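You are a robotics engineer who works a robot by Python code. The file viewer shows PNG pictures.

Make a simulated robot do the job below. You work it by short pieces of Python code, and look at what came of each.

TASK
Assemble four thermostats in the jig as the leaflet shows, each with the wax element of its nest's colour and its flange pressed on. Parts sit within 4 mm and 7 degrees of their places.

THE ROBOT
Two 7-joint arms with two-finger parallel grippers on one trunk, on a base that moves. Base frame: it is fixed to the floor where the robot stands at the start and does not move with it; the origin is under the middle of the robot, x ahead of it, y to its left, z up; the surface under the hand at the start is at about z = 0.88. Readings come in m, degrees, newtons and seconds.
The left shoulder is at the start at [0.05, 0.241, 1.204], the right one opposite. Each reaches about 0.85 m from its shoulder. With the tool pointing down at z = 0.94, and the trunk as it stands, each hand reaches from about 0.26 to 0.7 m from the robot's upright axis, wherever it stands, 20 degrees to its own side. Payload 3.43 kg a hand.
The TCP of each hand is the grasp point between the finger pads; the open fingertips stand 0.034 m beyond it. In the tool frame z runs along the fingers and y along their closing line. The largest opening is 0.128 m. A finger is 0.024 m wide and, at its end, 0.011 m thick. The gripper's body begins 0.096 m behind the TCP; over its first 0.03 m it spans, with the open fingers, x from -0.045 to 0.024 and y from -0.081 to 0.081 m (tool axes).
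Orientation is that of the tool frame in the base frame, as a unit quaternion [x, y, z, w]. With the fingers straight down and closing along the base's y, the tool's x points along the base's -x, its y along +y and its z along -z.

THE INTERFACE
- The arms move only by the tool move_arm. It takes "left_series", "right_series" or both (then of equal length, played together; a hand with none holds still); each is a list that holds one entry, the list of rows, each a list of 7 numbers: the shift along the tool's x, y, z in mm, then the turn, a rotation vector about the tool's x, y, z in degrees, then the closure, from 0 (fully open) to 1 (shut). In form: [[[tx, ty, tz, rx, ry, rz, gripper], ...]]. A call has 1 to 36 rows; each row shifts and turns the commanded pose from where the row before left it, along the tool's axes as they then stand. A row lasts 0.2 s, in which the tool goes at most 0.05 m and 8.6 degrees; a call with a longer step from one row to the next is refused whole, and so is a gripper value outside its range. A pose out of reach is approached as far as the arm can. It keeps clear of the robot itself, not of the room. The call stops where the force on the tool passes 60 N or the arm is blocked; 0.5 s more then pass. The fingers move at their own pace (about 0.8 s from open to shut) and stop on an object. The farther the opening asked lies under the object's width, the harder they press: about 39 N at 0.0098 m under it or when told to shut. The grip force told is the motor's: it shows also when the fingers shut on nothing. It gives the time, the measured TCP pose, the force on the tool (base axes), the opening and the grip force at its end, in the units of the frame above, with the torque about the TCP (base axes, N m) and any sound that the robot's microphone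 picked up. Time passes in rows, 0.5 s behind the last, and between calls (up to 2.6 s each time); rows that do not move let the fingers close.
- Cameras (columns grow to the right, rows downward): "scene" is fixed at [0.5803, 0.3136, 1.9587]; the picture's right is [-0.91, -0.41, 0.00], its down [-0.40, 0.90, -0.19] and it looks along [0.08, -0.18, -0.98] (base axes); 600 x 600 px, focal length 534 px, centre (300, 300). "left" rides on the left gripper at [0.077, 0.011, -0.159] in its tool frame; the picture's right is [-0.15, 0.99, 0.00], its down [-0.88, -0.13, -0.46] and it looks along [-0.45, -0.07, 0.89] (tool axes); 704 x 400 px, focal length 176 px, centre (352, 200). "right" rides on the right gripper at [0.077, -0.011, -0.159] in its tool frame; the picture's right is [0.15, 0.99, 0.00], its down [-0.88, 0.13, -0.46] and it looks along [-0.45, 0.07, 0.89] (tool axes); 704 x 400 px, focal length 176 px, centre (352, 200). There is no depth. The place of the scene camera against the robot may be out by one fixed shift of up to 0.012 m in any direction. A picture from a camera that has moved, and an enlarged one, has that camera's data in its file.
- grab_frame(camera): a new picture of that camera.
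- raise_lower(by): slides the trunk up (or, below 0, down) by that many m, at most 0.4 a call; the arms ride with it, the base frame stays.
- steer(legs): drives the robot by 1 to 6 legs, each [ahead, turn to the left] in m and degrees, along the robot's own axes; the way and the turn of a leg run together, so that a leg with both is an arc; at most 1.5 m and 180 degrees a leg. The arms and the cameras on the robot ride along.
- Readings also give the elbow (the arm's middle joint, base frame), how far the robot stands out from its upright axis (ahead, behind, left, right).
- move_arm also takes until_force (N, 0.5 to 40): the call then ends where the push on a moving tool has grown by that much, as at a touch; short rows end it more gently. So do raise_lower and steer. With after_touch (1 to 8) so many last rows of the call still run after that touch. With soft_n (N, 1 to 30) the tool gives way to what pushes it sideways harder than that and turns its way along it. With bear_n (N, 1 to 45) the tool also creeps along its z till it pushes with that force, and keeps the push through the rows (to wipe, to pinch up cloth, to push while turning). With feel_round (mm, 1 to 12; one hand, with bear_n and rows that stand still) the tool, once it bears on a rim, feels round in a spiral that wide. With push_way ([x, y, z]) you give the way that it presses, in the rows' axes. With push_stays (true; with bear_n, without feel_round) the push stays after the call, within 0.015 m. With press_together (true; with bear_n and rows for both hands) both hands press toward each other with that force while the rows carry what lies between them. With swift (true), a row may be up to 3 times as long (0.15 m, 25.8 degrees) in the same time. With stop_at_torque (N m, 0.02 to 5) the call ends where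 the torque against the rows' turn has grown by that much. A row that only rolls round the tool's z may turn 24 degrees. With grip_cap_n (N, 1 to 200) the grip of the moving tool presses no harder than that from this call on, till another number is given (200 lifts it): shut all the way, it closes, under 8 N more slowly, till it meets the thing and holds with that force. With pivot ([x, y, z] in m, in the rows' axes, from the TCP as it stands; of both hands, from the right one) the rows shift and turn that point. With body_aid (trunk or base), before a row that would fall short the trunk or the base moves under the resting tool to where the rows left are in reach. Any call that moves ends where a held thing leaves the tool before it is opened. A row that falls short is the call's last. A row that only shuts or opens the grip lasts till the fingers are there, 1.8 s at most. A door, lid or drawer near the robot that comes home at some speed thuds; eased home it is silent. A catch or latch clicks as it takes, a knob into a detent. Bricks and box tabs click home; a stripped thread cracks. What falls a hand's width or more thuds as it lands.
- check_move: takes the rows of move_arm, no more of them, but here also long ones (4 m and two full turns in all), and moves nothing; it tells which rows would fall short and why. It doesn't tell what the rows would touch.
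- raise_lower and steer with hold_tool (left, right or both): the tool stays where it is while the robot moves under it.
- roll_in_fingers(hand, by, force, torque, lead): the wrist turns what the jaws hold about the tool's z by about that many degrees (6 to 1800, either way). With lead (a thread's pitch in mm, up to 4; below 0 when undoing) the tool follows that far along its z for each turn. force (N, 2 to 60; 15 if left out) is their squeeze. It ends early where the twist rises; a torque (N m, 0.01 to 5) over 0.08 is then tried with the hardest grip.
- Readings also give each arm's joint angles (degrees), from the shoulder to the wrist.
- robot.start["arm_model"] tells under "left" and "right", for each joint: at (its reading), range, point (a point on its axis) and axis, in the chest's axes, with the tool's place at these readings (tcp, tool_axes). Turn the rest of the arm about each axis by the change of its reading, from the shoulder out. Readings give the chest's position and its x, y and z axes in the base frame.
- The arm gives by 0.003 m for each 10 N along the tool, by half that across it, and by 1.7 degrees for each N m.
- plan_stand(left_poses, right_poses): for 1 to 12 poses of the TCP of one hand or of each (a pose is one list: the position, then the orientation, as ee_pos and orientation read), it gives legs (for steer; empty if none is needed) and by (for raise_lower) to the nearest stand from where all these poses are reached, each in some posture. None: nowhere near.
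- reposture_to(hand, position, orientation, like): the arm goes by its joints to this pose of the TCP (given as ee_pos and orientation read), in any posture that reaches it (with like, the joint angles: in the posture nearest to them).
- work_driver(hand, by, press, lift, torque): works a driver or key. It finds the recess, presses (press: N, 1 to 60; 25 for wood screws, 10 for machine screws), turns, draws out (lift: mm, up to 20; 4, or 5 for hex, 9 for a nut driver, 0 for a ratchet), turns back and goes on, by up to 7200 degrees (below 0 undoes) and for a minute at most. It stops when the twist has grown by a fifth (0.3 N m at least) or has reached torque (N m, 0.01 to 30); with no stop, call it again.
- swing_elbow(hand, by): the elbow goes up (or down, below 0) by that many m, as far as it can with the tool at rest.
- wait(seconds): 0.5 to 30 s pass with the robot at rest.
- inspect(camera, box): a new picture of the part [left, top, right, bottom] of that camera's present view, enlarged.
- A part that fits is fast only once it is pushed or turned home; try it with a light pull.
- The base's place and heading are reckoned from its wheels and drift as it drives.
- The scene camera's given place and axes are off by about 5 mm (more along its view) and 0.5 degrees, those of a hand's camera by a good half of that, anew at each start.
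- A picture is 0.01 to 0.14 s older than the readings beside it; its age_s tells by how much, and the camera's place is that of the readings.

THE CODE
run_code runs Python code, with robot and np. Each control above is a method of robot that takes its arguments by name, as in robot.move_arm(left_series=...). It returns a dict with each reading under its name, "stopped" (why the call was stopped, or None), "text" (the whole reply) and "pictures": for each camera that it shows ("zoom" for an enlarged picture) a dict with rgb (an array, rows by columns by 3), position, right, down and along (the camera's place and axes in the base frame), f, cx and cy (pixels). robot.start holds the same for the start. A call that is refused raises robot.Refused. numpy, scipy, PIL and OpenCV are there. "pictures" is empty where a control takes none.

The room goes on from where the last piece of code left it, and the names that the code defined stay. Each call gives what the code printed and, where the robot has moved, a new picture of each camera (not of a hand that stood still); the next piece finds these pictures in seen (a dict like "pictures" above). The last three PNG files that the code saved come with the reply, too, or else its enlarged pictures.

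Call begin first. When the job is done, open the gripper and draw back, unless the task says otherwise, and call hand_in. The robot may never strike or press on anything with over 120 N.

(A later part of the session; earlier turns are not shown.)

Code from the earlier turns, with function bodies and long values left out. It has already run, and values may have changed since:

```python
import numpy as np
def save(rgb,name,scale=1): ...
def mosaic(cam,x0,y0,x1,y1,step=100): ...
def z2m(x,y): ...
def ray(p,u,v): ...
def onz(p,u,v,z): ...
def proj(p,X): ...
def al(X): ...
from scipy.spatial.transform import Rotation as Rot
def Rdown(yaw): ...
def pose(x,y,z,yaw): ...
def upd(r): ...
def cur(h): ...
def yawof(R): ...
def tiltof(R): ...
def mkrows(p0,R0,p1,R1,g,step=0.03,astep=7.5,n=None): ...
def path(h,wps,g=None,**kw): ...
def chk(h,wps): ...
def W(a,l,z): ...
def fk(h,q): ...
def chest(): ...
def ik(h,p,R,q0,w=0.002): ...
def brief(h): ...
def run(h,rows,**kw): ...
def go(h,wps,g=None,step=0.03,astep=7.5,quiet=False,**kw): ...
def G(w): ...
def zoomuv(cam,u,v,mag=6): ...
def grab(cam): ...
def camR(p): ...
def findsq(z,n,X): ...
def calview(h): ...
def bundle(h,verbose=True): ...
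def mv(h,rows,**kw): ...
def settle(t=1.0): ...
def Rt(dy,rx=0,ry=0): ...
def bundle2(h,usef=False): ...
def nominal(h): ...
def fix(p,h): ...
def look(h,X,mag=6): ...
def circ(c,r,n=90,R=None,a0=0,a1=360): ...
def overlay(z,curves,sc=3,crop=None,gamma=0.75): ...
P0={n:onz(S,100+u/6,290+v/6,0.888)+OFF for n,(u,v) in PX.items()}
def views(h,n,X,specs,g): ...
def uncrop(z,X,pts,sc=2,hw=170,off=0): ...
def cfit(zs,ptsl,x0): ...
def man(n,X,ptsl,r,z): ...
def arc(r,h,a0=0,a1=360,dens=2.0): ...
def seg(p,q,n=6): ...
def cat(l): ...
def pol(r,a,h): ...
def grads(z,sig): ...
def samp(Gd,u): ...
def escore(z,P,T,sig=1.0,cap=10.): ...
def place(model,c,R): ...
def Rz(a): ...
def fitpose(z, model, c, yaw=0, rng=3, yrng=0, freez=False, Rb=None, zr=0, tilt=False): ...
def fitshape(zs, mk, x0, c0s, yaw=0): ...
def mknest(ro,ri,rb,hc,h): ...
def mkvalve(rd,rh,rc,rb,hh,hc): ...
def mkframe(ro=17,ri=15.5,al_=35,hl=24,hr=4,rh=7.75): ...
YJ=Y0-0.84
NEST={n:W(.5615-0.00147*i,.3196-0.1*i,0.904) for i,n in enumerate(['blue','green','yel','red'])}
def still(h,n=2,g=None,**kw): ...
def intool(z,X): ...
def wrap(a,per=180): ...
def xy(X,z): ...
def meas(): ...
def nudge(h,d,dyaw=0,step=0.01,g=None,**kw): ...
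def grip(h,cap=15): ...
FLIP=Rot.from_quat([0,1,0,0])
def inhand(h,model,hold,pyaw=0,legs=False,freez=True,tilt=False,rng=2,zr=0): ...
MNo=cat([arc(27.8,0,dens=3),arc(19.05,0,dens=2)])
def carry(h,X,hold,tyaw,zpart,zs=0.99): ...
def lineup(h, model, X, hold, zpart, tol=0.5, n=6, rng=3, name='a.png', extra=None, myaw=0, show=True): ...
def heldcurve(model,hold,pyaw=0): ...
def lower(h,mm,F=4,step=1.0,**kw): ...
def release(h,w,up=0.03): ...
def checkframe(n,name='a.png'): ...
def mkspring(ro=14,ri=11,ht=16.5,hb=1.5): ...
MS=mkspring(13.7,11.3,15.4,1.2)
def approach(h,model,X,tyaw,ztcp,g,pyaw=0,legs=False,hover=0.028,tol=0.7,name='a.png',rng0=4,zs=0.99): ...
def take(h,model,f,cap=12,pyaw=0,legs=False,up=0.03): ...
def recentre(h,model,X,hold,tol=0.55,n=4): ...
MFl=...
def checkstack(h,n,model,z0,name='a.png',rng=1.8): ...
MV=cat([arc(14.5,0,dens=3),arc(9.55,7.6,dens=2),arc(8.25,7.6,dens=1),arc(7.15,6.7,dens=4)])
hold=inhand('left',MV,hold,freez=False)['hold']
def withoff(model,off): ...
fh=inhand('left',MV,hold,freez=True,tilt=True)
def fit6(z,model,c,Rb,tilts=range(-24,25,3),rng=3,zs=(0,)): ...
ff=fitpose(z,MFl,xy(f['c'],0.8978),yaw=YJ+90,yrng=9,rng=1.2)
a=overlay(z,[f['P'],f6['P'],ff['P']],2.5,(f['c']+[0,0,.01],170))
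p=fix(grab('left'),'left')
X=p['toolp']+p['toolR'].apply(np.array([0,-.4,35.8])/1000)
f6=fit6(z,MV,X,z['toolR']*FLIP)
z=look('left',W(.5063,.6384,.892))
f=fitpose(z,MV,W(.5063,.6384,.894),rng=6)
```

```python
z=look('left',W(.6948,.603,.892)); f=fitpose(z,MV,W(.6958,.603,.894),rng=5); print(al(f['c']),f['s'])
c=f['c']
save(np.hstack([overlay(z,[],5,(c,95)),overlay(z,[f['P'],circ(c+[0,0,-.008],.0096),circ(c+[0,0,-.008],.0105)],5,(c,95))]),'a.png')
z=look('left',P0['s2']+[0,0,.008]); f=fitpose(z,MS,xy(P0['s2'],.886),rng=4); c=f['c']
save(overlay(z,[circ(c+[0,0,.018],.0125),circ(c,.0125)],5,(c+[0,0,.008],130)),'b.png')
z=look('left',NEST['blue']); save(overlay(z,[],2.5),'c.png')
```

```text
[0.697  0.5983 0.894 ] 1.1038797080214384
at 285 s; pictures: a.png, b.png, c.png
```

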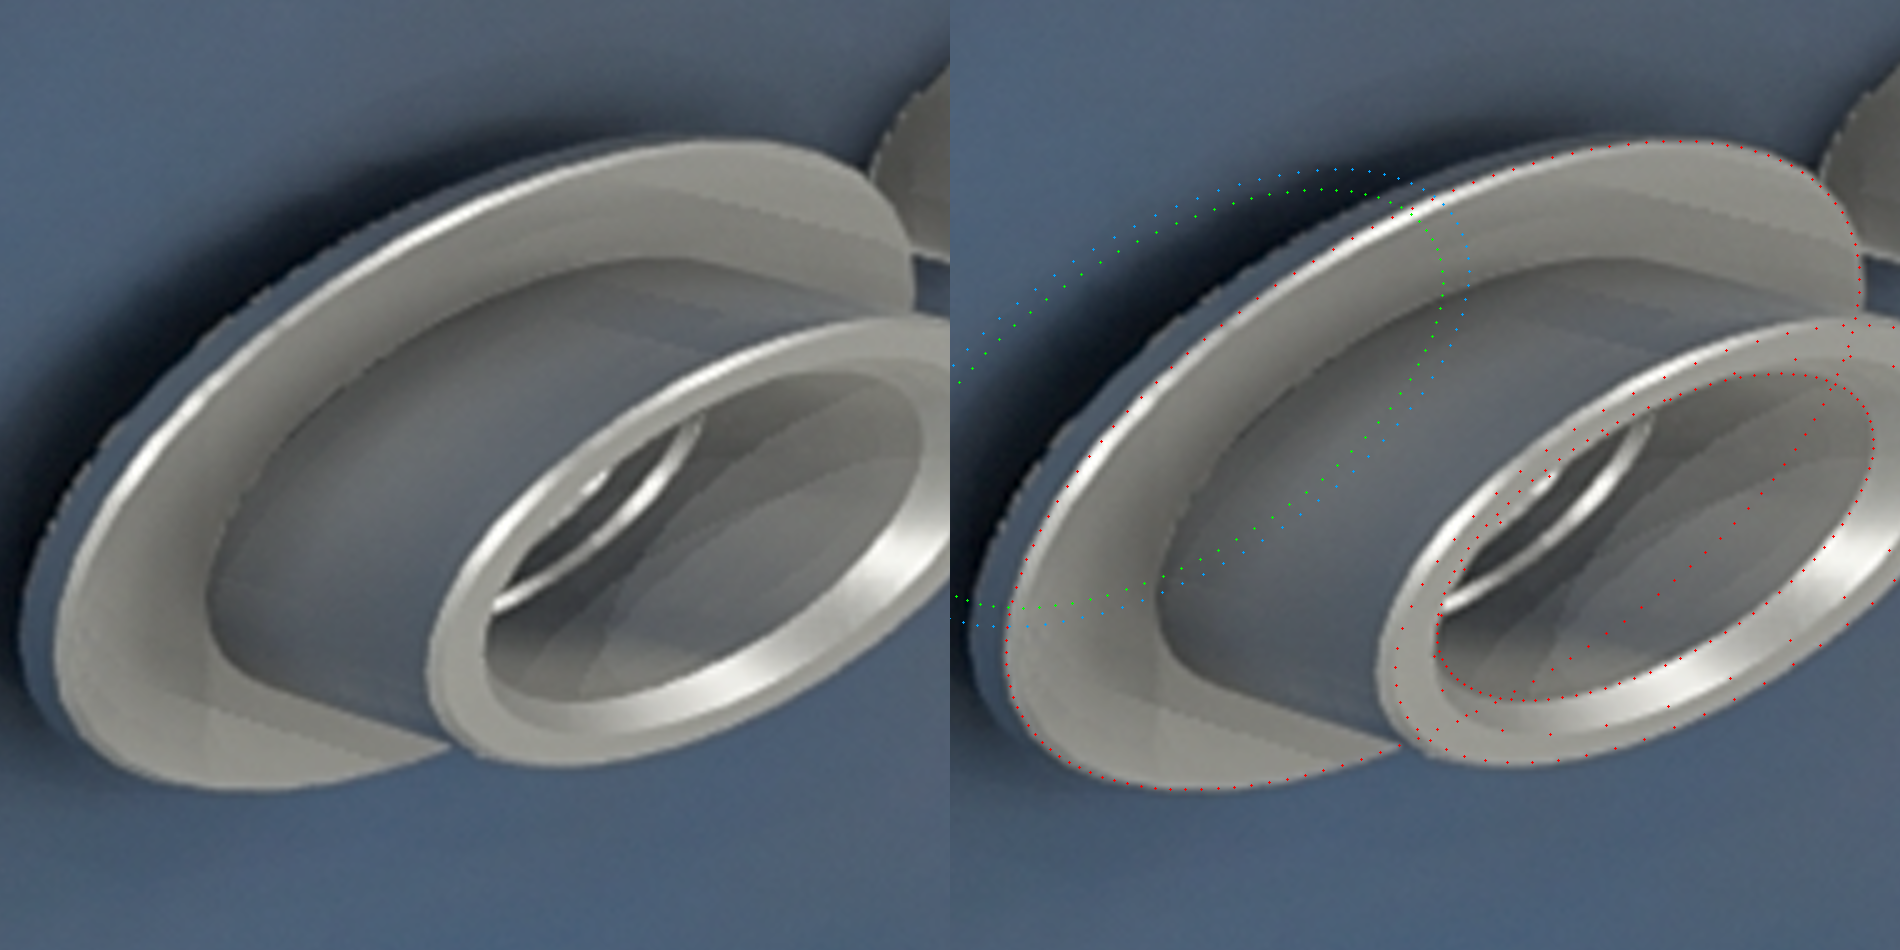

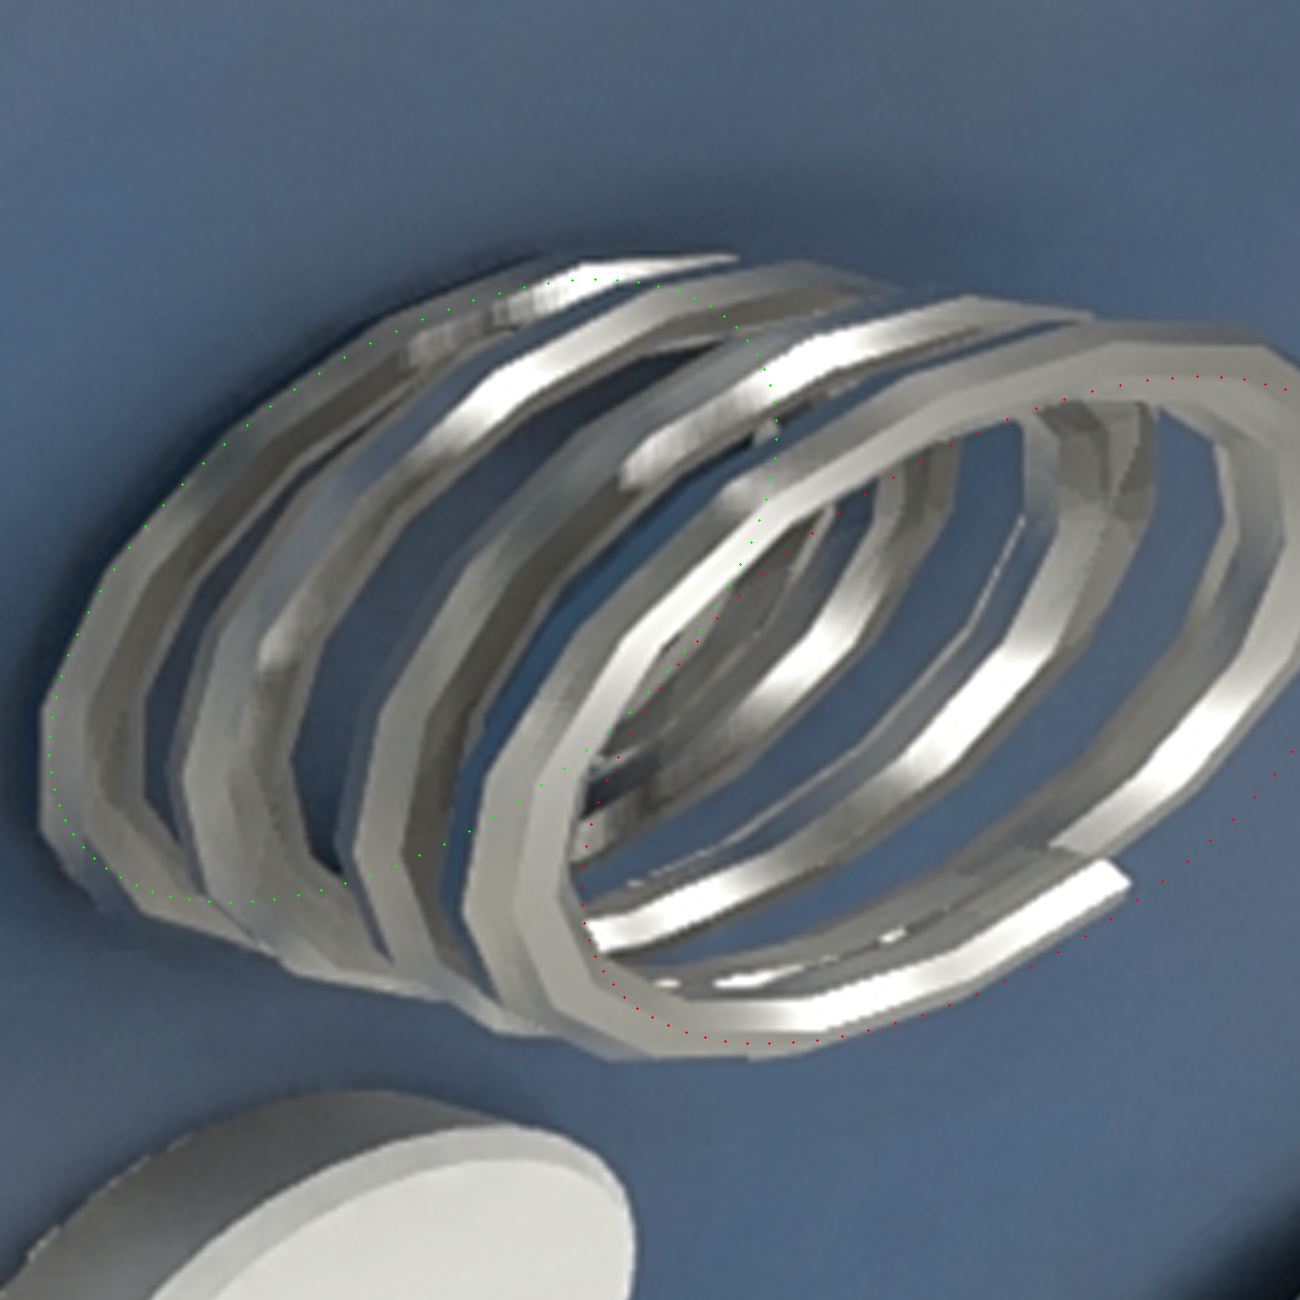

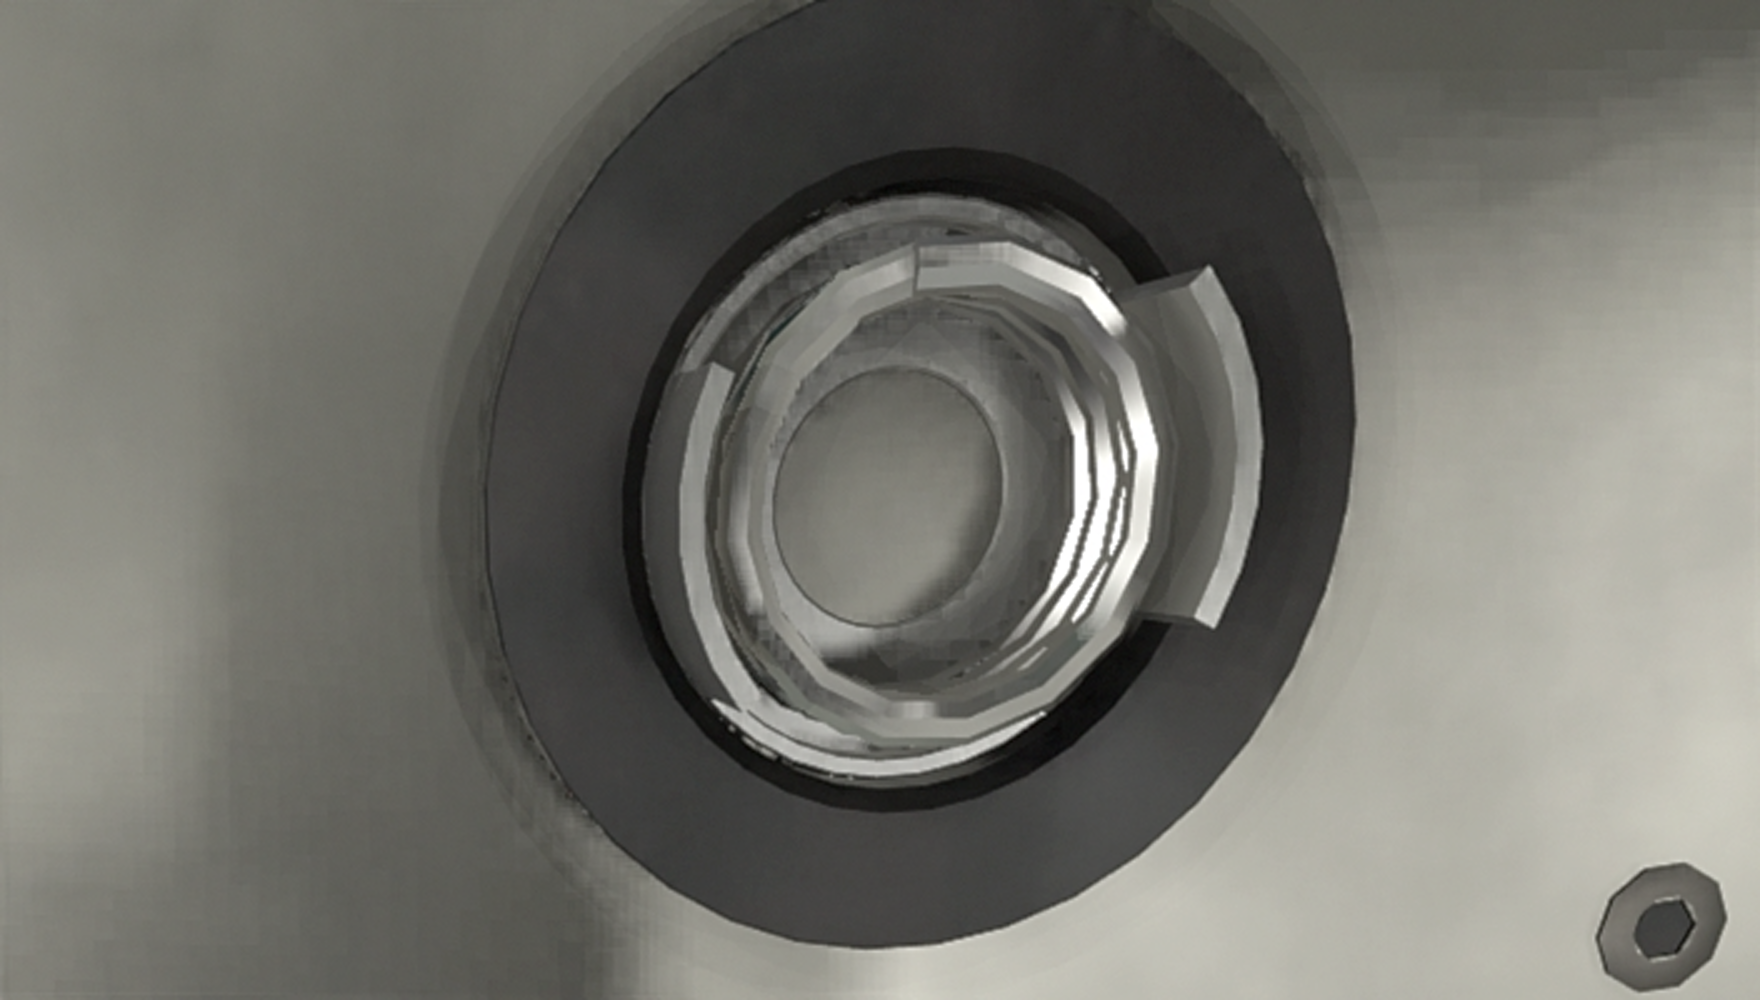

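```python
Xv=W(.5690,.5880,0)
Rb=Rdown(YJ-90)*FLIP
Rn=Rb*Rot.from_euler('y',13.3,degrees=True)*FLIP.inv()
hv=np.array([-1.5,-.4,38.5])/1000
p,R=cur('left')
go('left',[(xy(p,0.99),R),(xy(Xv,0.99),YJ-90)],step=0.02); settle(0.5)
go('left',[(xy(Xv,0.91)-Rn.apply(hv),Rn)],step=0.01,astep=3,until_force=3); settle()
z=look('left',xy(Xv,0.91)); f=fitpose(z,MV,xy(Xv,0.913),rng=4,freez=True,tilt=True); print(al(f['c']),f['tilt'],f['s'])
lower('left',24,F=2,step=0.8)
z=look('left',xy(Xv,0.893)); f=fitpose(z,MV,xy(Xv,0.894),rng=4,freez=True,tilt=True); print(al(f['c']),f['tilt'],f['s'],intool(z,f['c']))
save(overlay(z,[f['P']],2.5),'a.png')
```

```text
left: al=[0.5691 0.5861 0.9908] yaw=-91.20 tilt=0.11 F=[0.9, -0.3, -0.9] T=[-0.02, -0.02, -0.01] open=0.0182 gf=10.5 stop=None | left joints allow a turn about the tool's z of: [100.0, -230.0]
left: al=[0.5711 0.581  0.9462] yaw=-91.04 tilt=13.35 F=[0.3, -1.2, 0.8] T=[0.03, 0.01, 0.01] open=0.0182 gf=10.9 stop=None | left joints allow a turn about the tool's z of: [120.0, -220.0]
[0.5715 0.5876 0.9116] [0.6459 0.2948] 0.9496510344881697
left: al=[0.5713 0.5823 0.9287] yaw=-91.04 tilt=13.10 F=[0.5, -0.3, -0.7] T=[-0.02, 0.0, -0.03] open=0.0182 gf=9.7 stop=stopped in row 25 (left hand): the force on the tool changed by as much as was asked; the commanded pose now lies on the row's line, as far along as the tool got | left joints allow a turn about the tool's z of: [120.0, -220.0] / stopped in row 25 (left hand): the force on the tool changed by as much as was asked; the commanded pose now lies on the row's line, as far along as the tool got
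  then [0.5714 0.5824 0.9287] [-0.6, -0.4, 0.4]
[0.5718 0.5887 0.8951] [0.6791 0.0322] 1.1382560010966787 [-1.3757 -0.4342 35.0399]
at 299 s; pictures: scene, left, a.png
```

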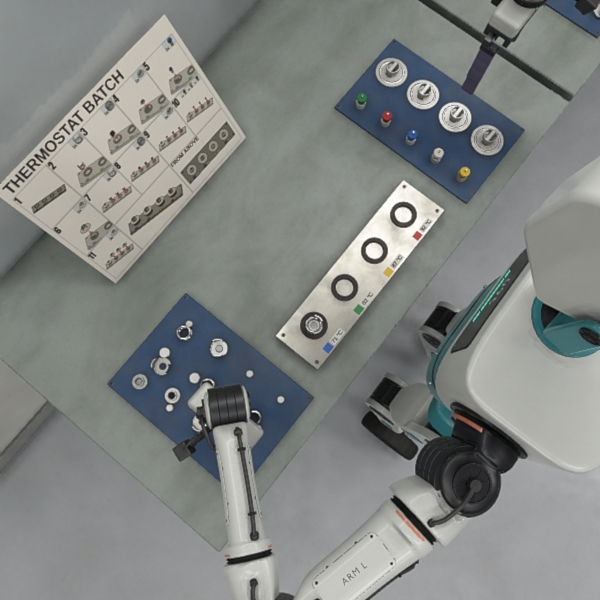

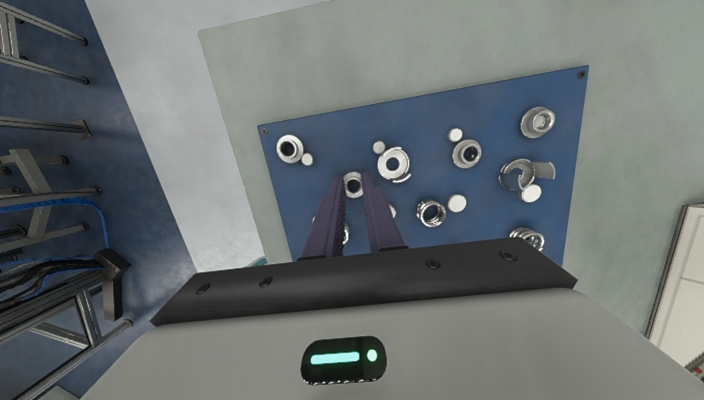

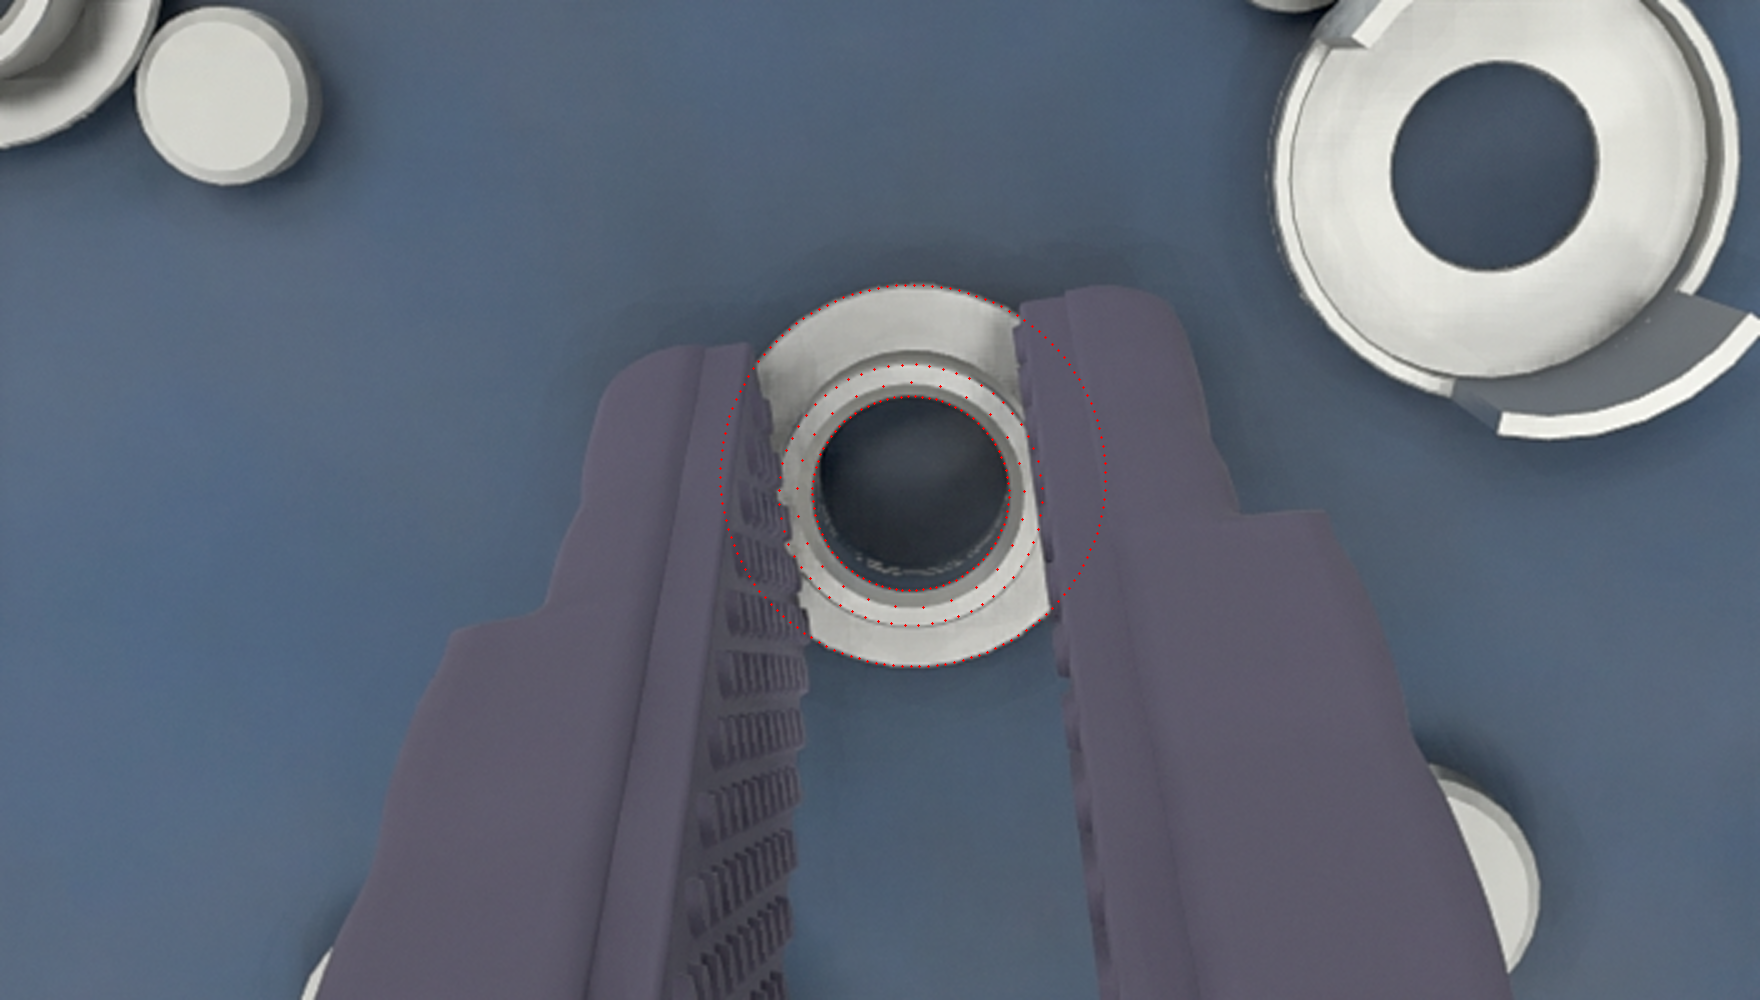

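```python
release('left',0.027,up=0.03)
def mkv(k): return cat([arc(14.5*k,0,dens=3),arc(9.55*k,7.7*k,dens=2),arc(8.25*k,7.7*k,dens=1),arc(7.15*k,6.7*k,dens=4)])
MV=mkv(1.017)
f=approach('left',MV,W(.5718,.5880,.891),YJ-90,0.930,G(0.0245),zs=0.96,tol=0.8)
print(brief('left'))
lower('left',8,F=2,step=0.6)
z=look('left',f['c']); f=fitpose(z,MV,f['c'],rng=2); f['z']=z; print(intool(z,f['c']),intool(z,fitpose(z,MV,f['c'],rng=1,freez=True)['c']))
save(overlay(z,[f['P']],2.5),'a.png')
```

```text
left: al=[0.5714 0.5824 0.9287] yaw=-91.04 tilt=13.10 F=[0.0, -0.3, -0.6] T=[-0.04, 0.0, -0.02] open=0.0269 gf=0.0 stop=None | left joints allow a turn about the tool's z of: [120.0, -220.0]
part [0.5718 0.5881 0.891 ] yaw 14.9 s 1.58 err [ 0.1  -0.29 -2.27] eyaw -0.2 tilt 0.25
part [0.5724 0.5891 0.891 ] yaw 14.9 s 1.46 err [0.37 0.3  1.39] eyaw -0.3 tilt 0.18
part [0.5717 0.5891 0.891 ] yaw 14.9 s 1.48 err [-1.11  0.43  0.23] eyaw -0.2 tilt 0.22
part [0.5716 0.5889 0.891 ] yaw 14.9 s 1.46 err [0.36 0.13 0.03] eyaw -0.2 tilt 0.22
left: al=[0.5711 0.5887 0.9296] yaw=-90.79 tilt=0.26 F=[1.1, -0.4, 0.3] T=[0.0, -0.01, 0.0] open=0.0242 gf=0.1 stop=None
left: al=[0.5692 0.5876 0.9242] yaw=-90.79 tilt=0.26 F=[0.1, -0.2, 0.4] T=[0.01, 0.0, 0.0] open=0.0242 gf=0.0 stop=stopped in row 11 (left hand): the force on the tool changed by as much as was asked; the commanded pose now lies on the row's line, as far along as the tool got | left joints allow a turn about the tool's z of: [100.0, -230.0] / stopped in row 11 (left hand): the force on the tool changed by as much as was asked; the commanded pose now lies on the row's line, as far along as the tool got
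  then [0.5694 0.5877 0.9242] [0.2, 0.2, -0.5]
[-0.104   0.0416 34.215 ] [ 0.0846  0.0704 33.761 ]
at 316 s; pictures: scene, left, a.png
```

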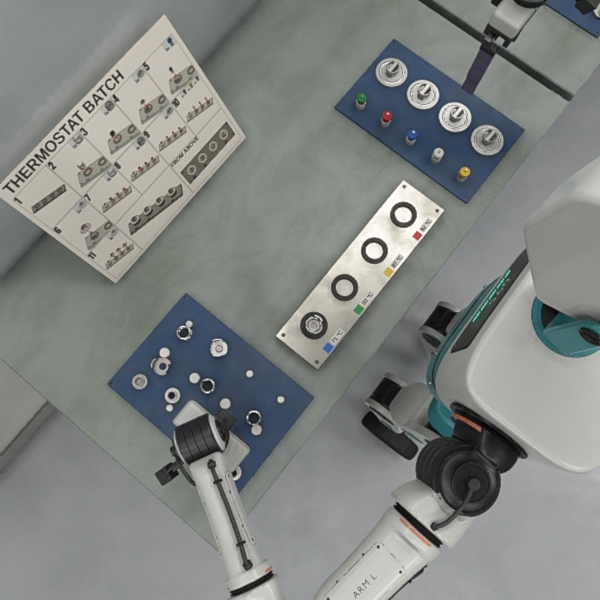

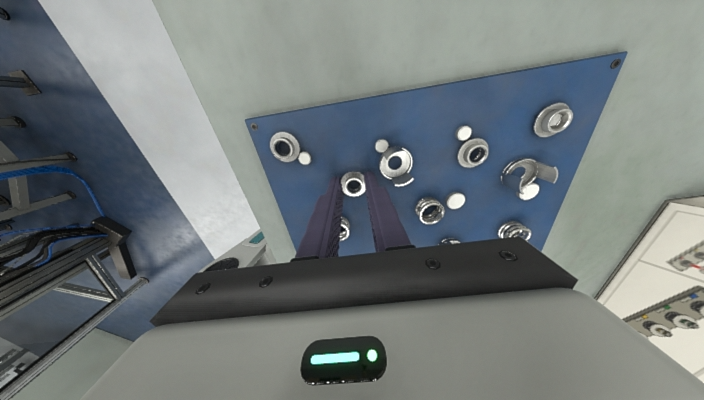

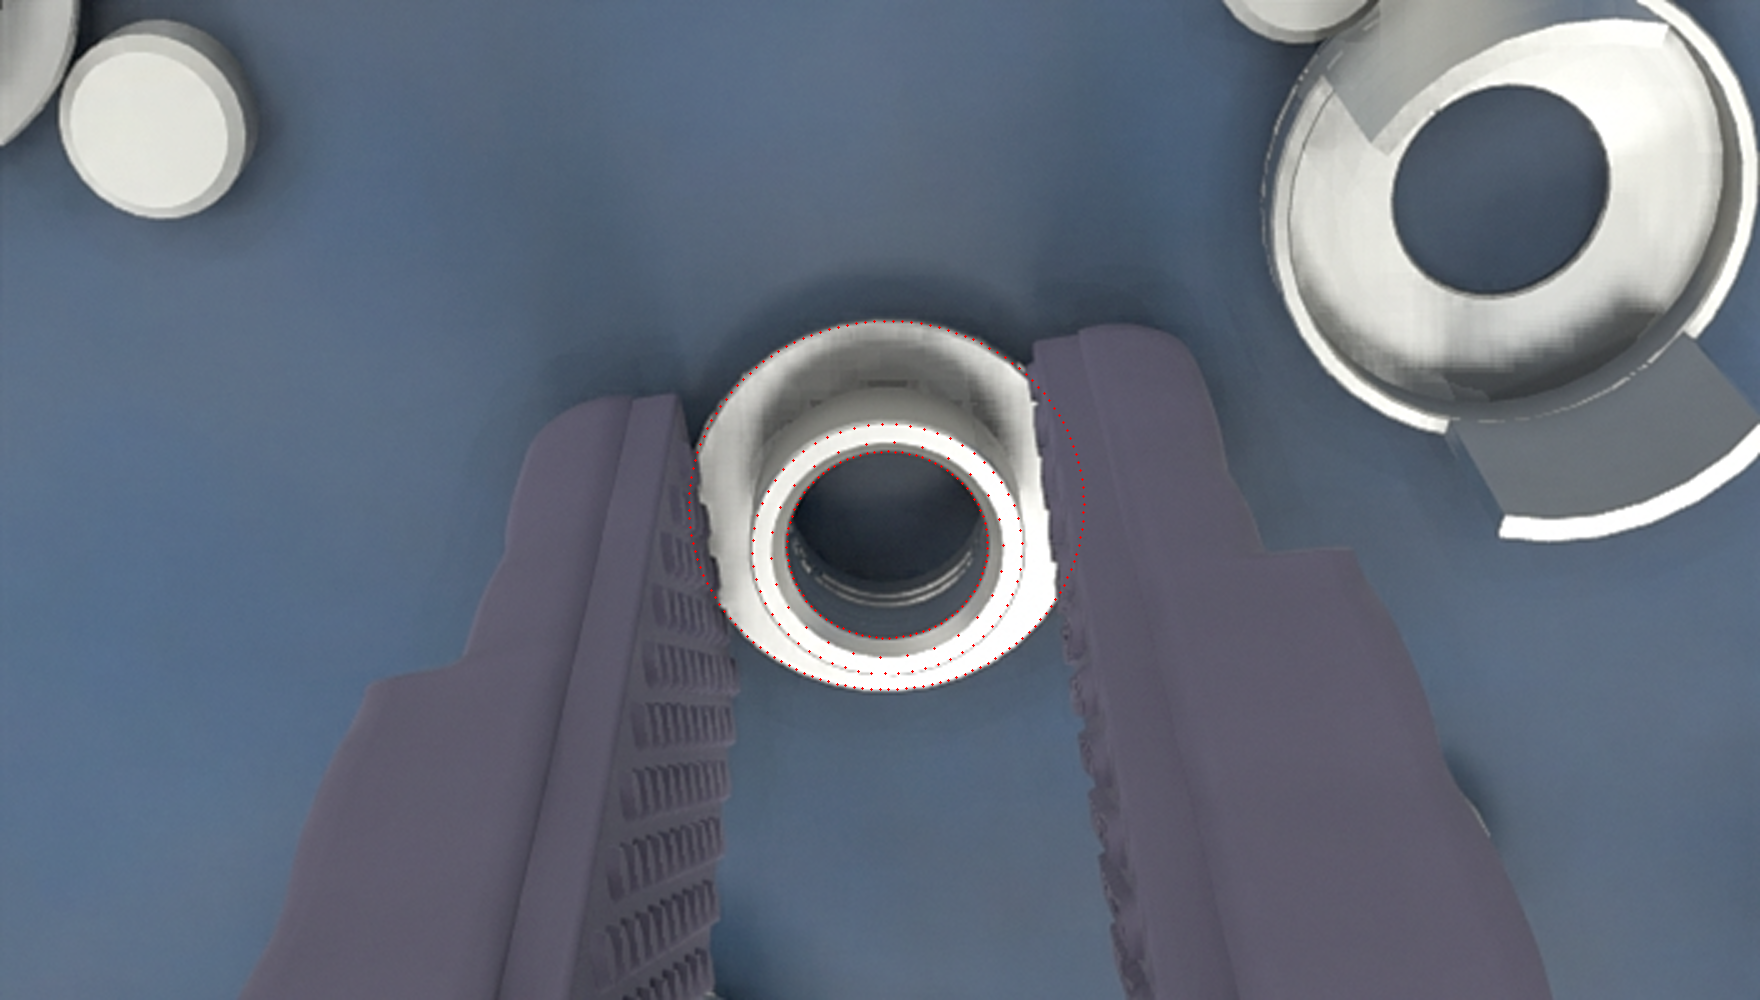

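```python
hold=take('left',MV,f,cap=25)
carry('left',NEST['blue'],hold,YJ-90,0.940)
hold=inhand('left',MV,hold,freez=False)['hold']
settle()
MSt=cat([arc(13.7,15.4,dens=3),arc(11.3,15.4,dens=3)])
soff,foff=checkstack('left','blue',MSt,0.8978,name='c.png')
```

```text
left: al=[0.5694 0.5877 0.9243] yaw=-90.79 tilt=0.26 F=[-0.6, -0.1, 0.3] T=[-0.03, -0.03, 0.01] open=0.0175 gf=22.5 stop=None | left joints allow a turn about the tool's z of: [100.0, -230.0]
left: al=[0.5694 0.5892 0.9537] yaw=-90.79 tilt=0.26 F=[-0.5, -0.3, -0.4] T=[-0.01, 0.02, 0.0] open=0.0175 gf=22.6 stop=None
in hand [-0.04 -0.57 34.21] yaw 0.0 tilt [0. 0.] s 0.93
in hand [-0.06 -0.54 34.15] yaw 0.0 tilt [ 0.3 -0.7] s 0.95
in hand [-0.03 -0.58 34.21] yaw 0.0 tilt [0. 0.] s 0.71
nest [0.5628 0.32   0.904 ] frame off [-0.03 -0.4 ] yaw off -8.2 part off [ 0.23 -0.73] s 0.64
at 328 s; pictures: scene, left, b.png, c.png
```

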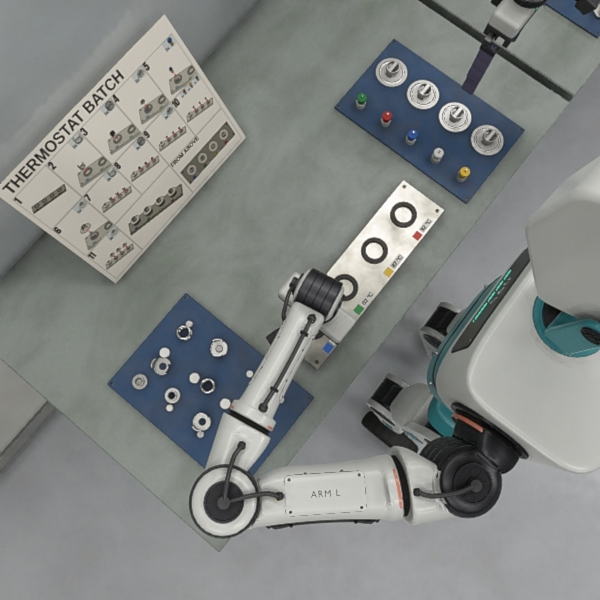

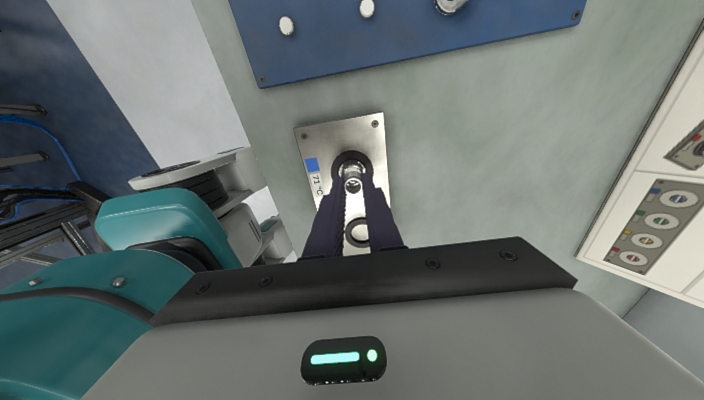

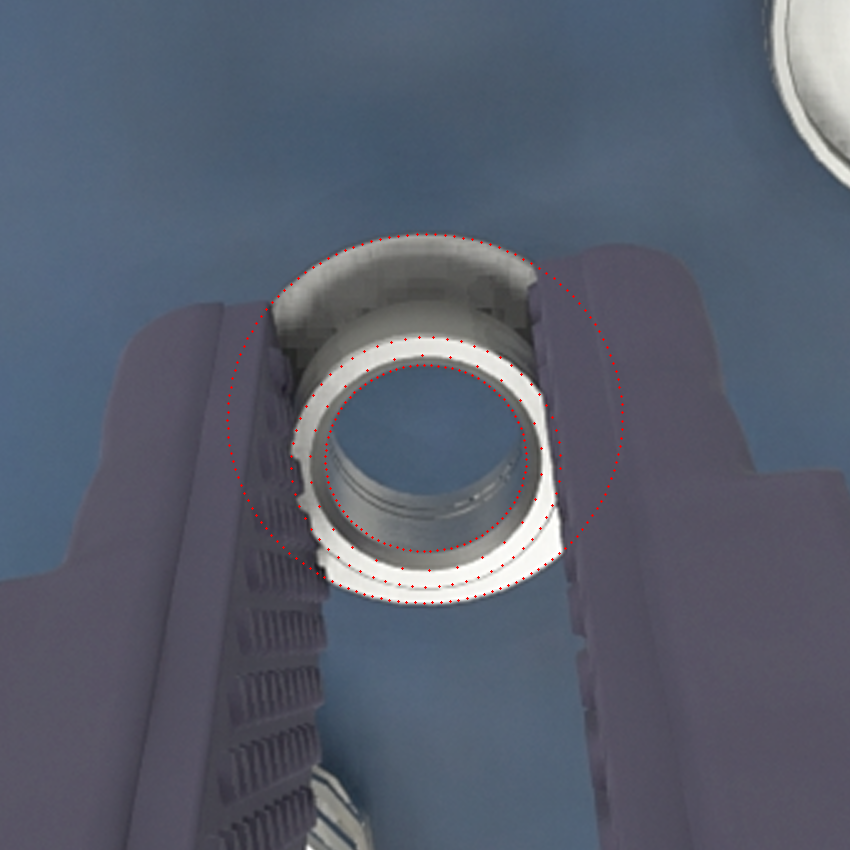

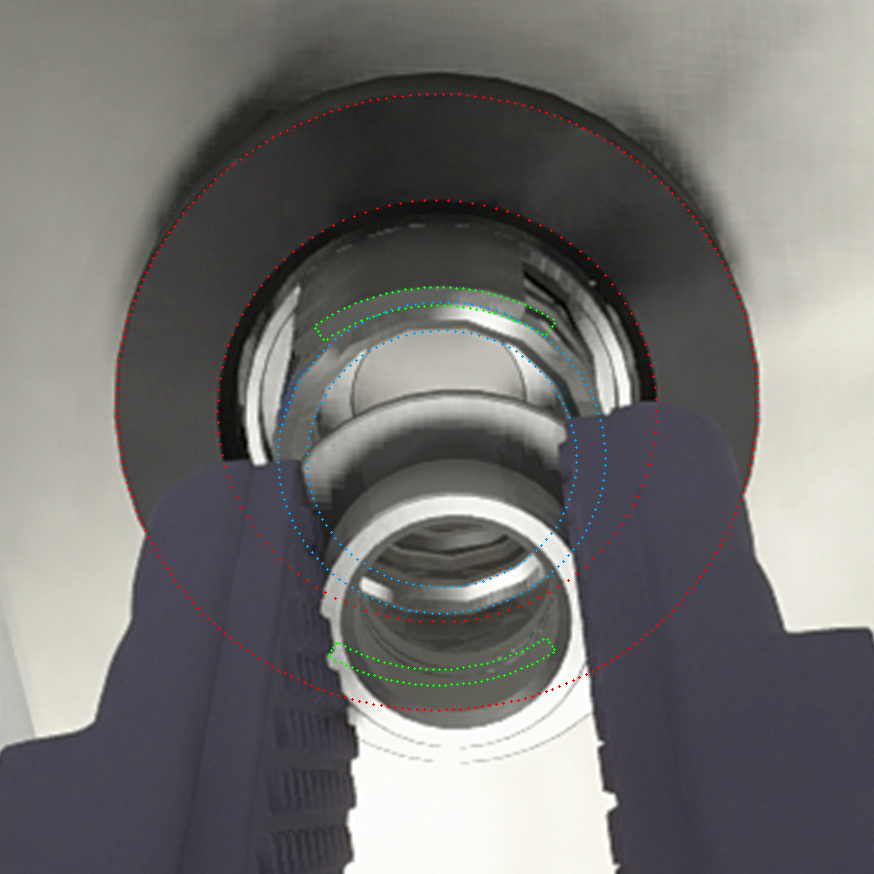

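```python
off=W(0.0001,-0.0005,0)
fn=lineup('left',withoff(MNo,off),NEST['blue']+off,hold,0.9265,extra=heldcurve(MV,hold),tol=0.4,n=8,name='b.png')
r=lower('left',13,F=2.5,step=0.6)
fh=inhand('left',MV,hold,freez=True,tilt=True); z=fh['z']; f=fitpose(z,MNo,NEST['blue'],rng=3); print('disc z',fh['c'][2],al(fh['c']-f['c'])*1000)
save(overlay(z,[f['P'],fh['P']],2.5,(f['c']+[0,0,.01],180)),'a.png')
```

```text
target [0.5629 0.3195 0.904 ] s 0.62 err [ -0.94   0.41 -13.69] yaw -91.20 tilt 0.33 [0.5, -0.7, 0.0]
target [0.5635 0.3197 0.904 ] s 0.45 err [-1.23  1.99 -5.26] yaw -91.15 tilt 0.29 [-0.7, -0.4, -0.5]
target [0.5629 0.3185 0.904 ] s 0.62 err [-0.98 -1.86 -0.77] yaw -91.15 tilt 0.39 [0.8, 0.0, -0.5]
target [0.5637 0.318  0.904 ] s 0.62 err [ 0.62 -0.69 -1.05] yaw -91.20 tilt 0.28 [0.3, 0.8, -0.1]
target [0.563  0.3184 0.904 ] s 0.66 err [ 0.01  0.16 -0.72] yaw -91.17 tilt 0.28 [0.3, -0.5, -0.1]
left: al=[0.5623 0.3201 0.9511] yaw=-91.20 tilt=0.26 F=[-0.3, -0.6, 0.1] T=[0.01, 0.0, 0.0] open=0.0175 gf=22.7 stop=stopped in row 17 (left hand): the force on the tool changed by as much as was asked; the commanded pose now lies on the row's line, as far along as the tool got | left joints allow a turn about the tool's z of: [160.0, -180.0] / stopped in row 17 (left hand): the force on the tool changed by as much as was asked; the commanded pose now lies on the row's line, as far along as the tool got
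  then [0.5623 0.3201 0.9511] [0.5, 0.6, 0.6]
in hand [-0.1  -0.53 34.22] yaw 0.0 tilt [ 0.3 -0.4] s 0.88
disc z 0.9156100304511817 [-0.1418 -1.0339 11.61  ]
at 339 s; pictures: scene, left, b.png, a.png
```

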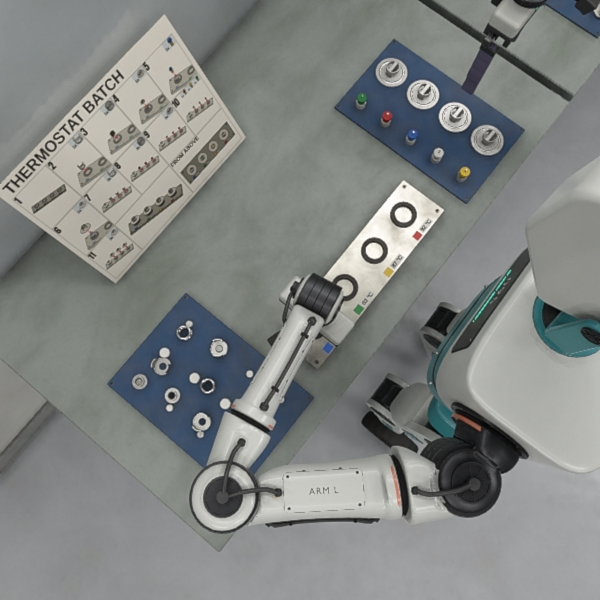

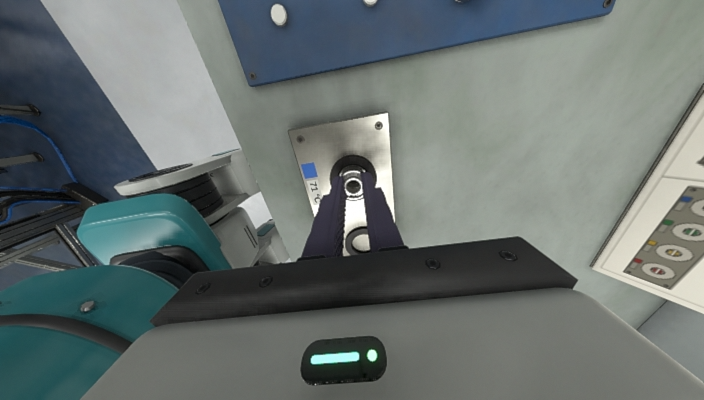

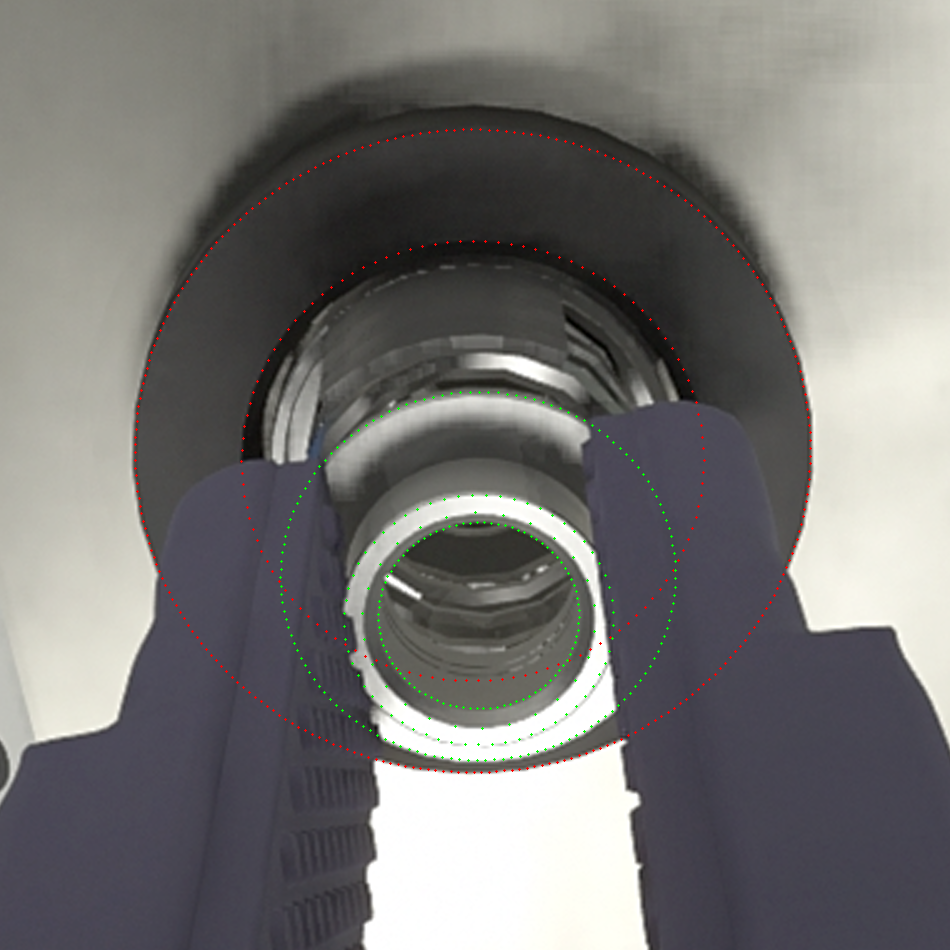

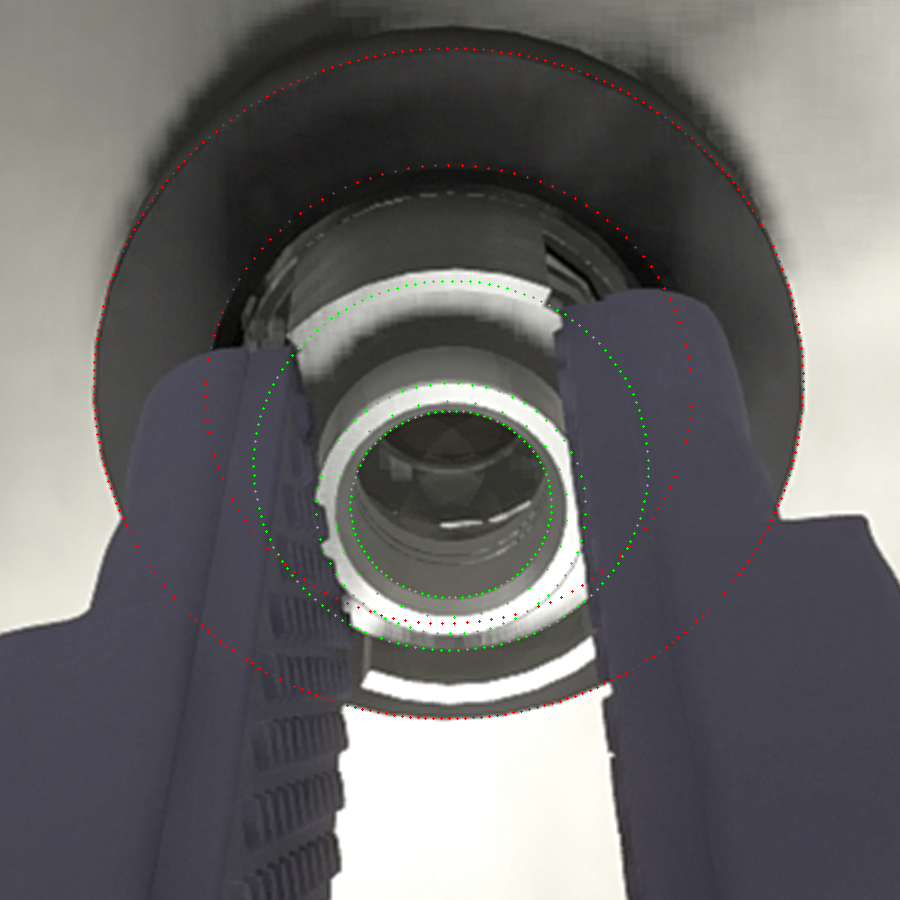

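```python
release('left',0.034,up=0.026)
voff,foff=checkstack('left','blue',MV,0.9165,name='a.png')
def sideview(h,n,model,z0,name='b.png'):
    z=look(h,NEST[n]+[0,0,.012]); fn=fitpose(z,MNo,NEST[n],rng=5); 
    fp=fitpose(z,model,xy(fn['c'],z0),rng=2,tilt=True); print('side: part off',(al(fp['c']-fn['c'])*1000).round(2),fp['tilt'],fp['s'])
    save(overlay(z,[fn['P'],fp['P']],2.5),name)
go('left',[(W(.5633,.33,1.0),YJ-90),(W(.6,.45,0.99),YJ)],quiet=True); settle()
sideview('left','blue',MV,0.9165)
```

```text
left: al=[0.5623 0.3201 0.9511] yaw=-91.20 tilt=0.26 F=[-0.1, 0.7, 0.5] T=[0.0, 0.0, 0.03] open=0.0338 gf=0.0 stop=None | left joints allow a turn about the tool's z of: [160.0, -180.0]
nest [0.5628 0.3187 0.904 ] frame off [ 0.08 -0.36] yaw off 0.9 part off [-0.08 -0.56] s 1.39
side: part off [ 0.02 -0.63 12.5 ] [-1.5323 -0.0476] 1.5988362129107188
at 347 s; pictures: scene, left, a.png, b.png
```

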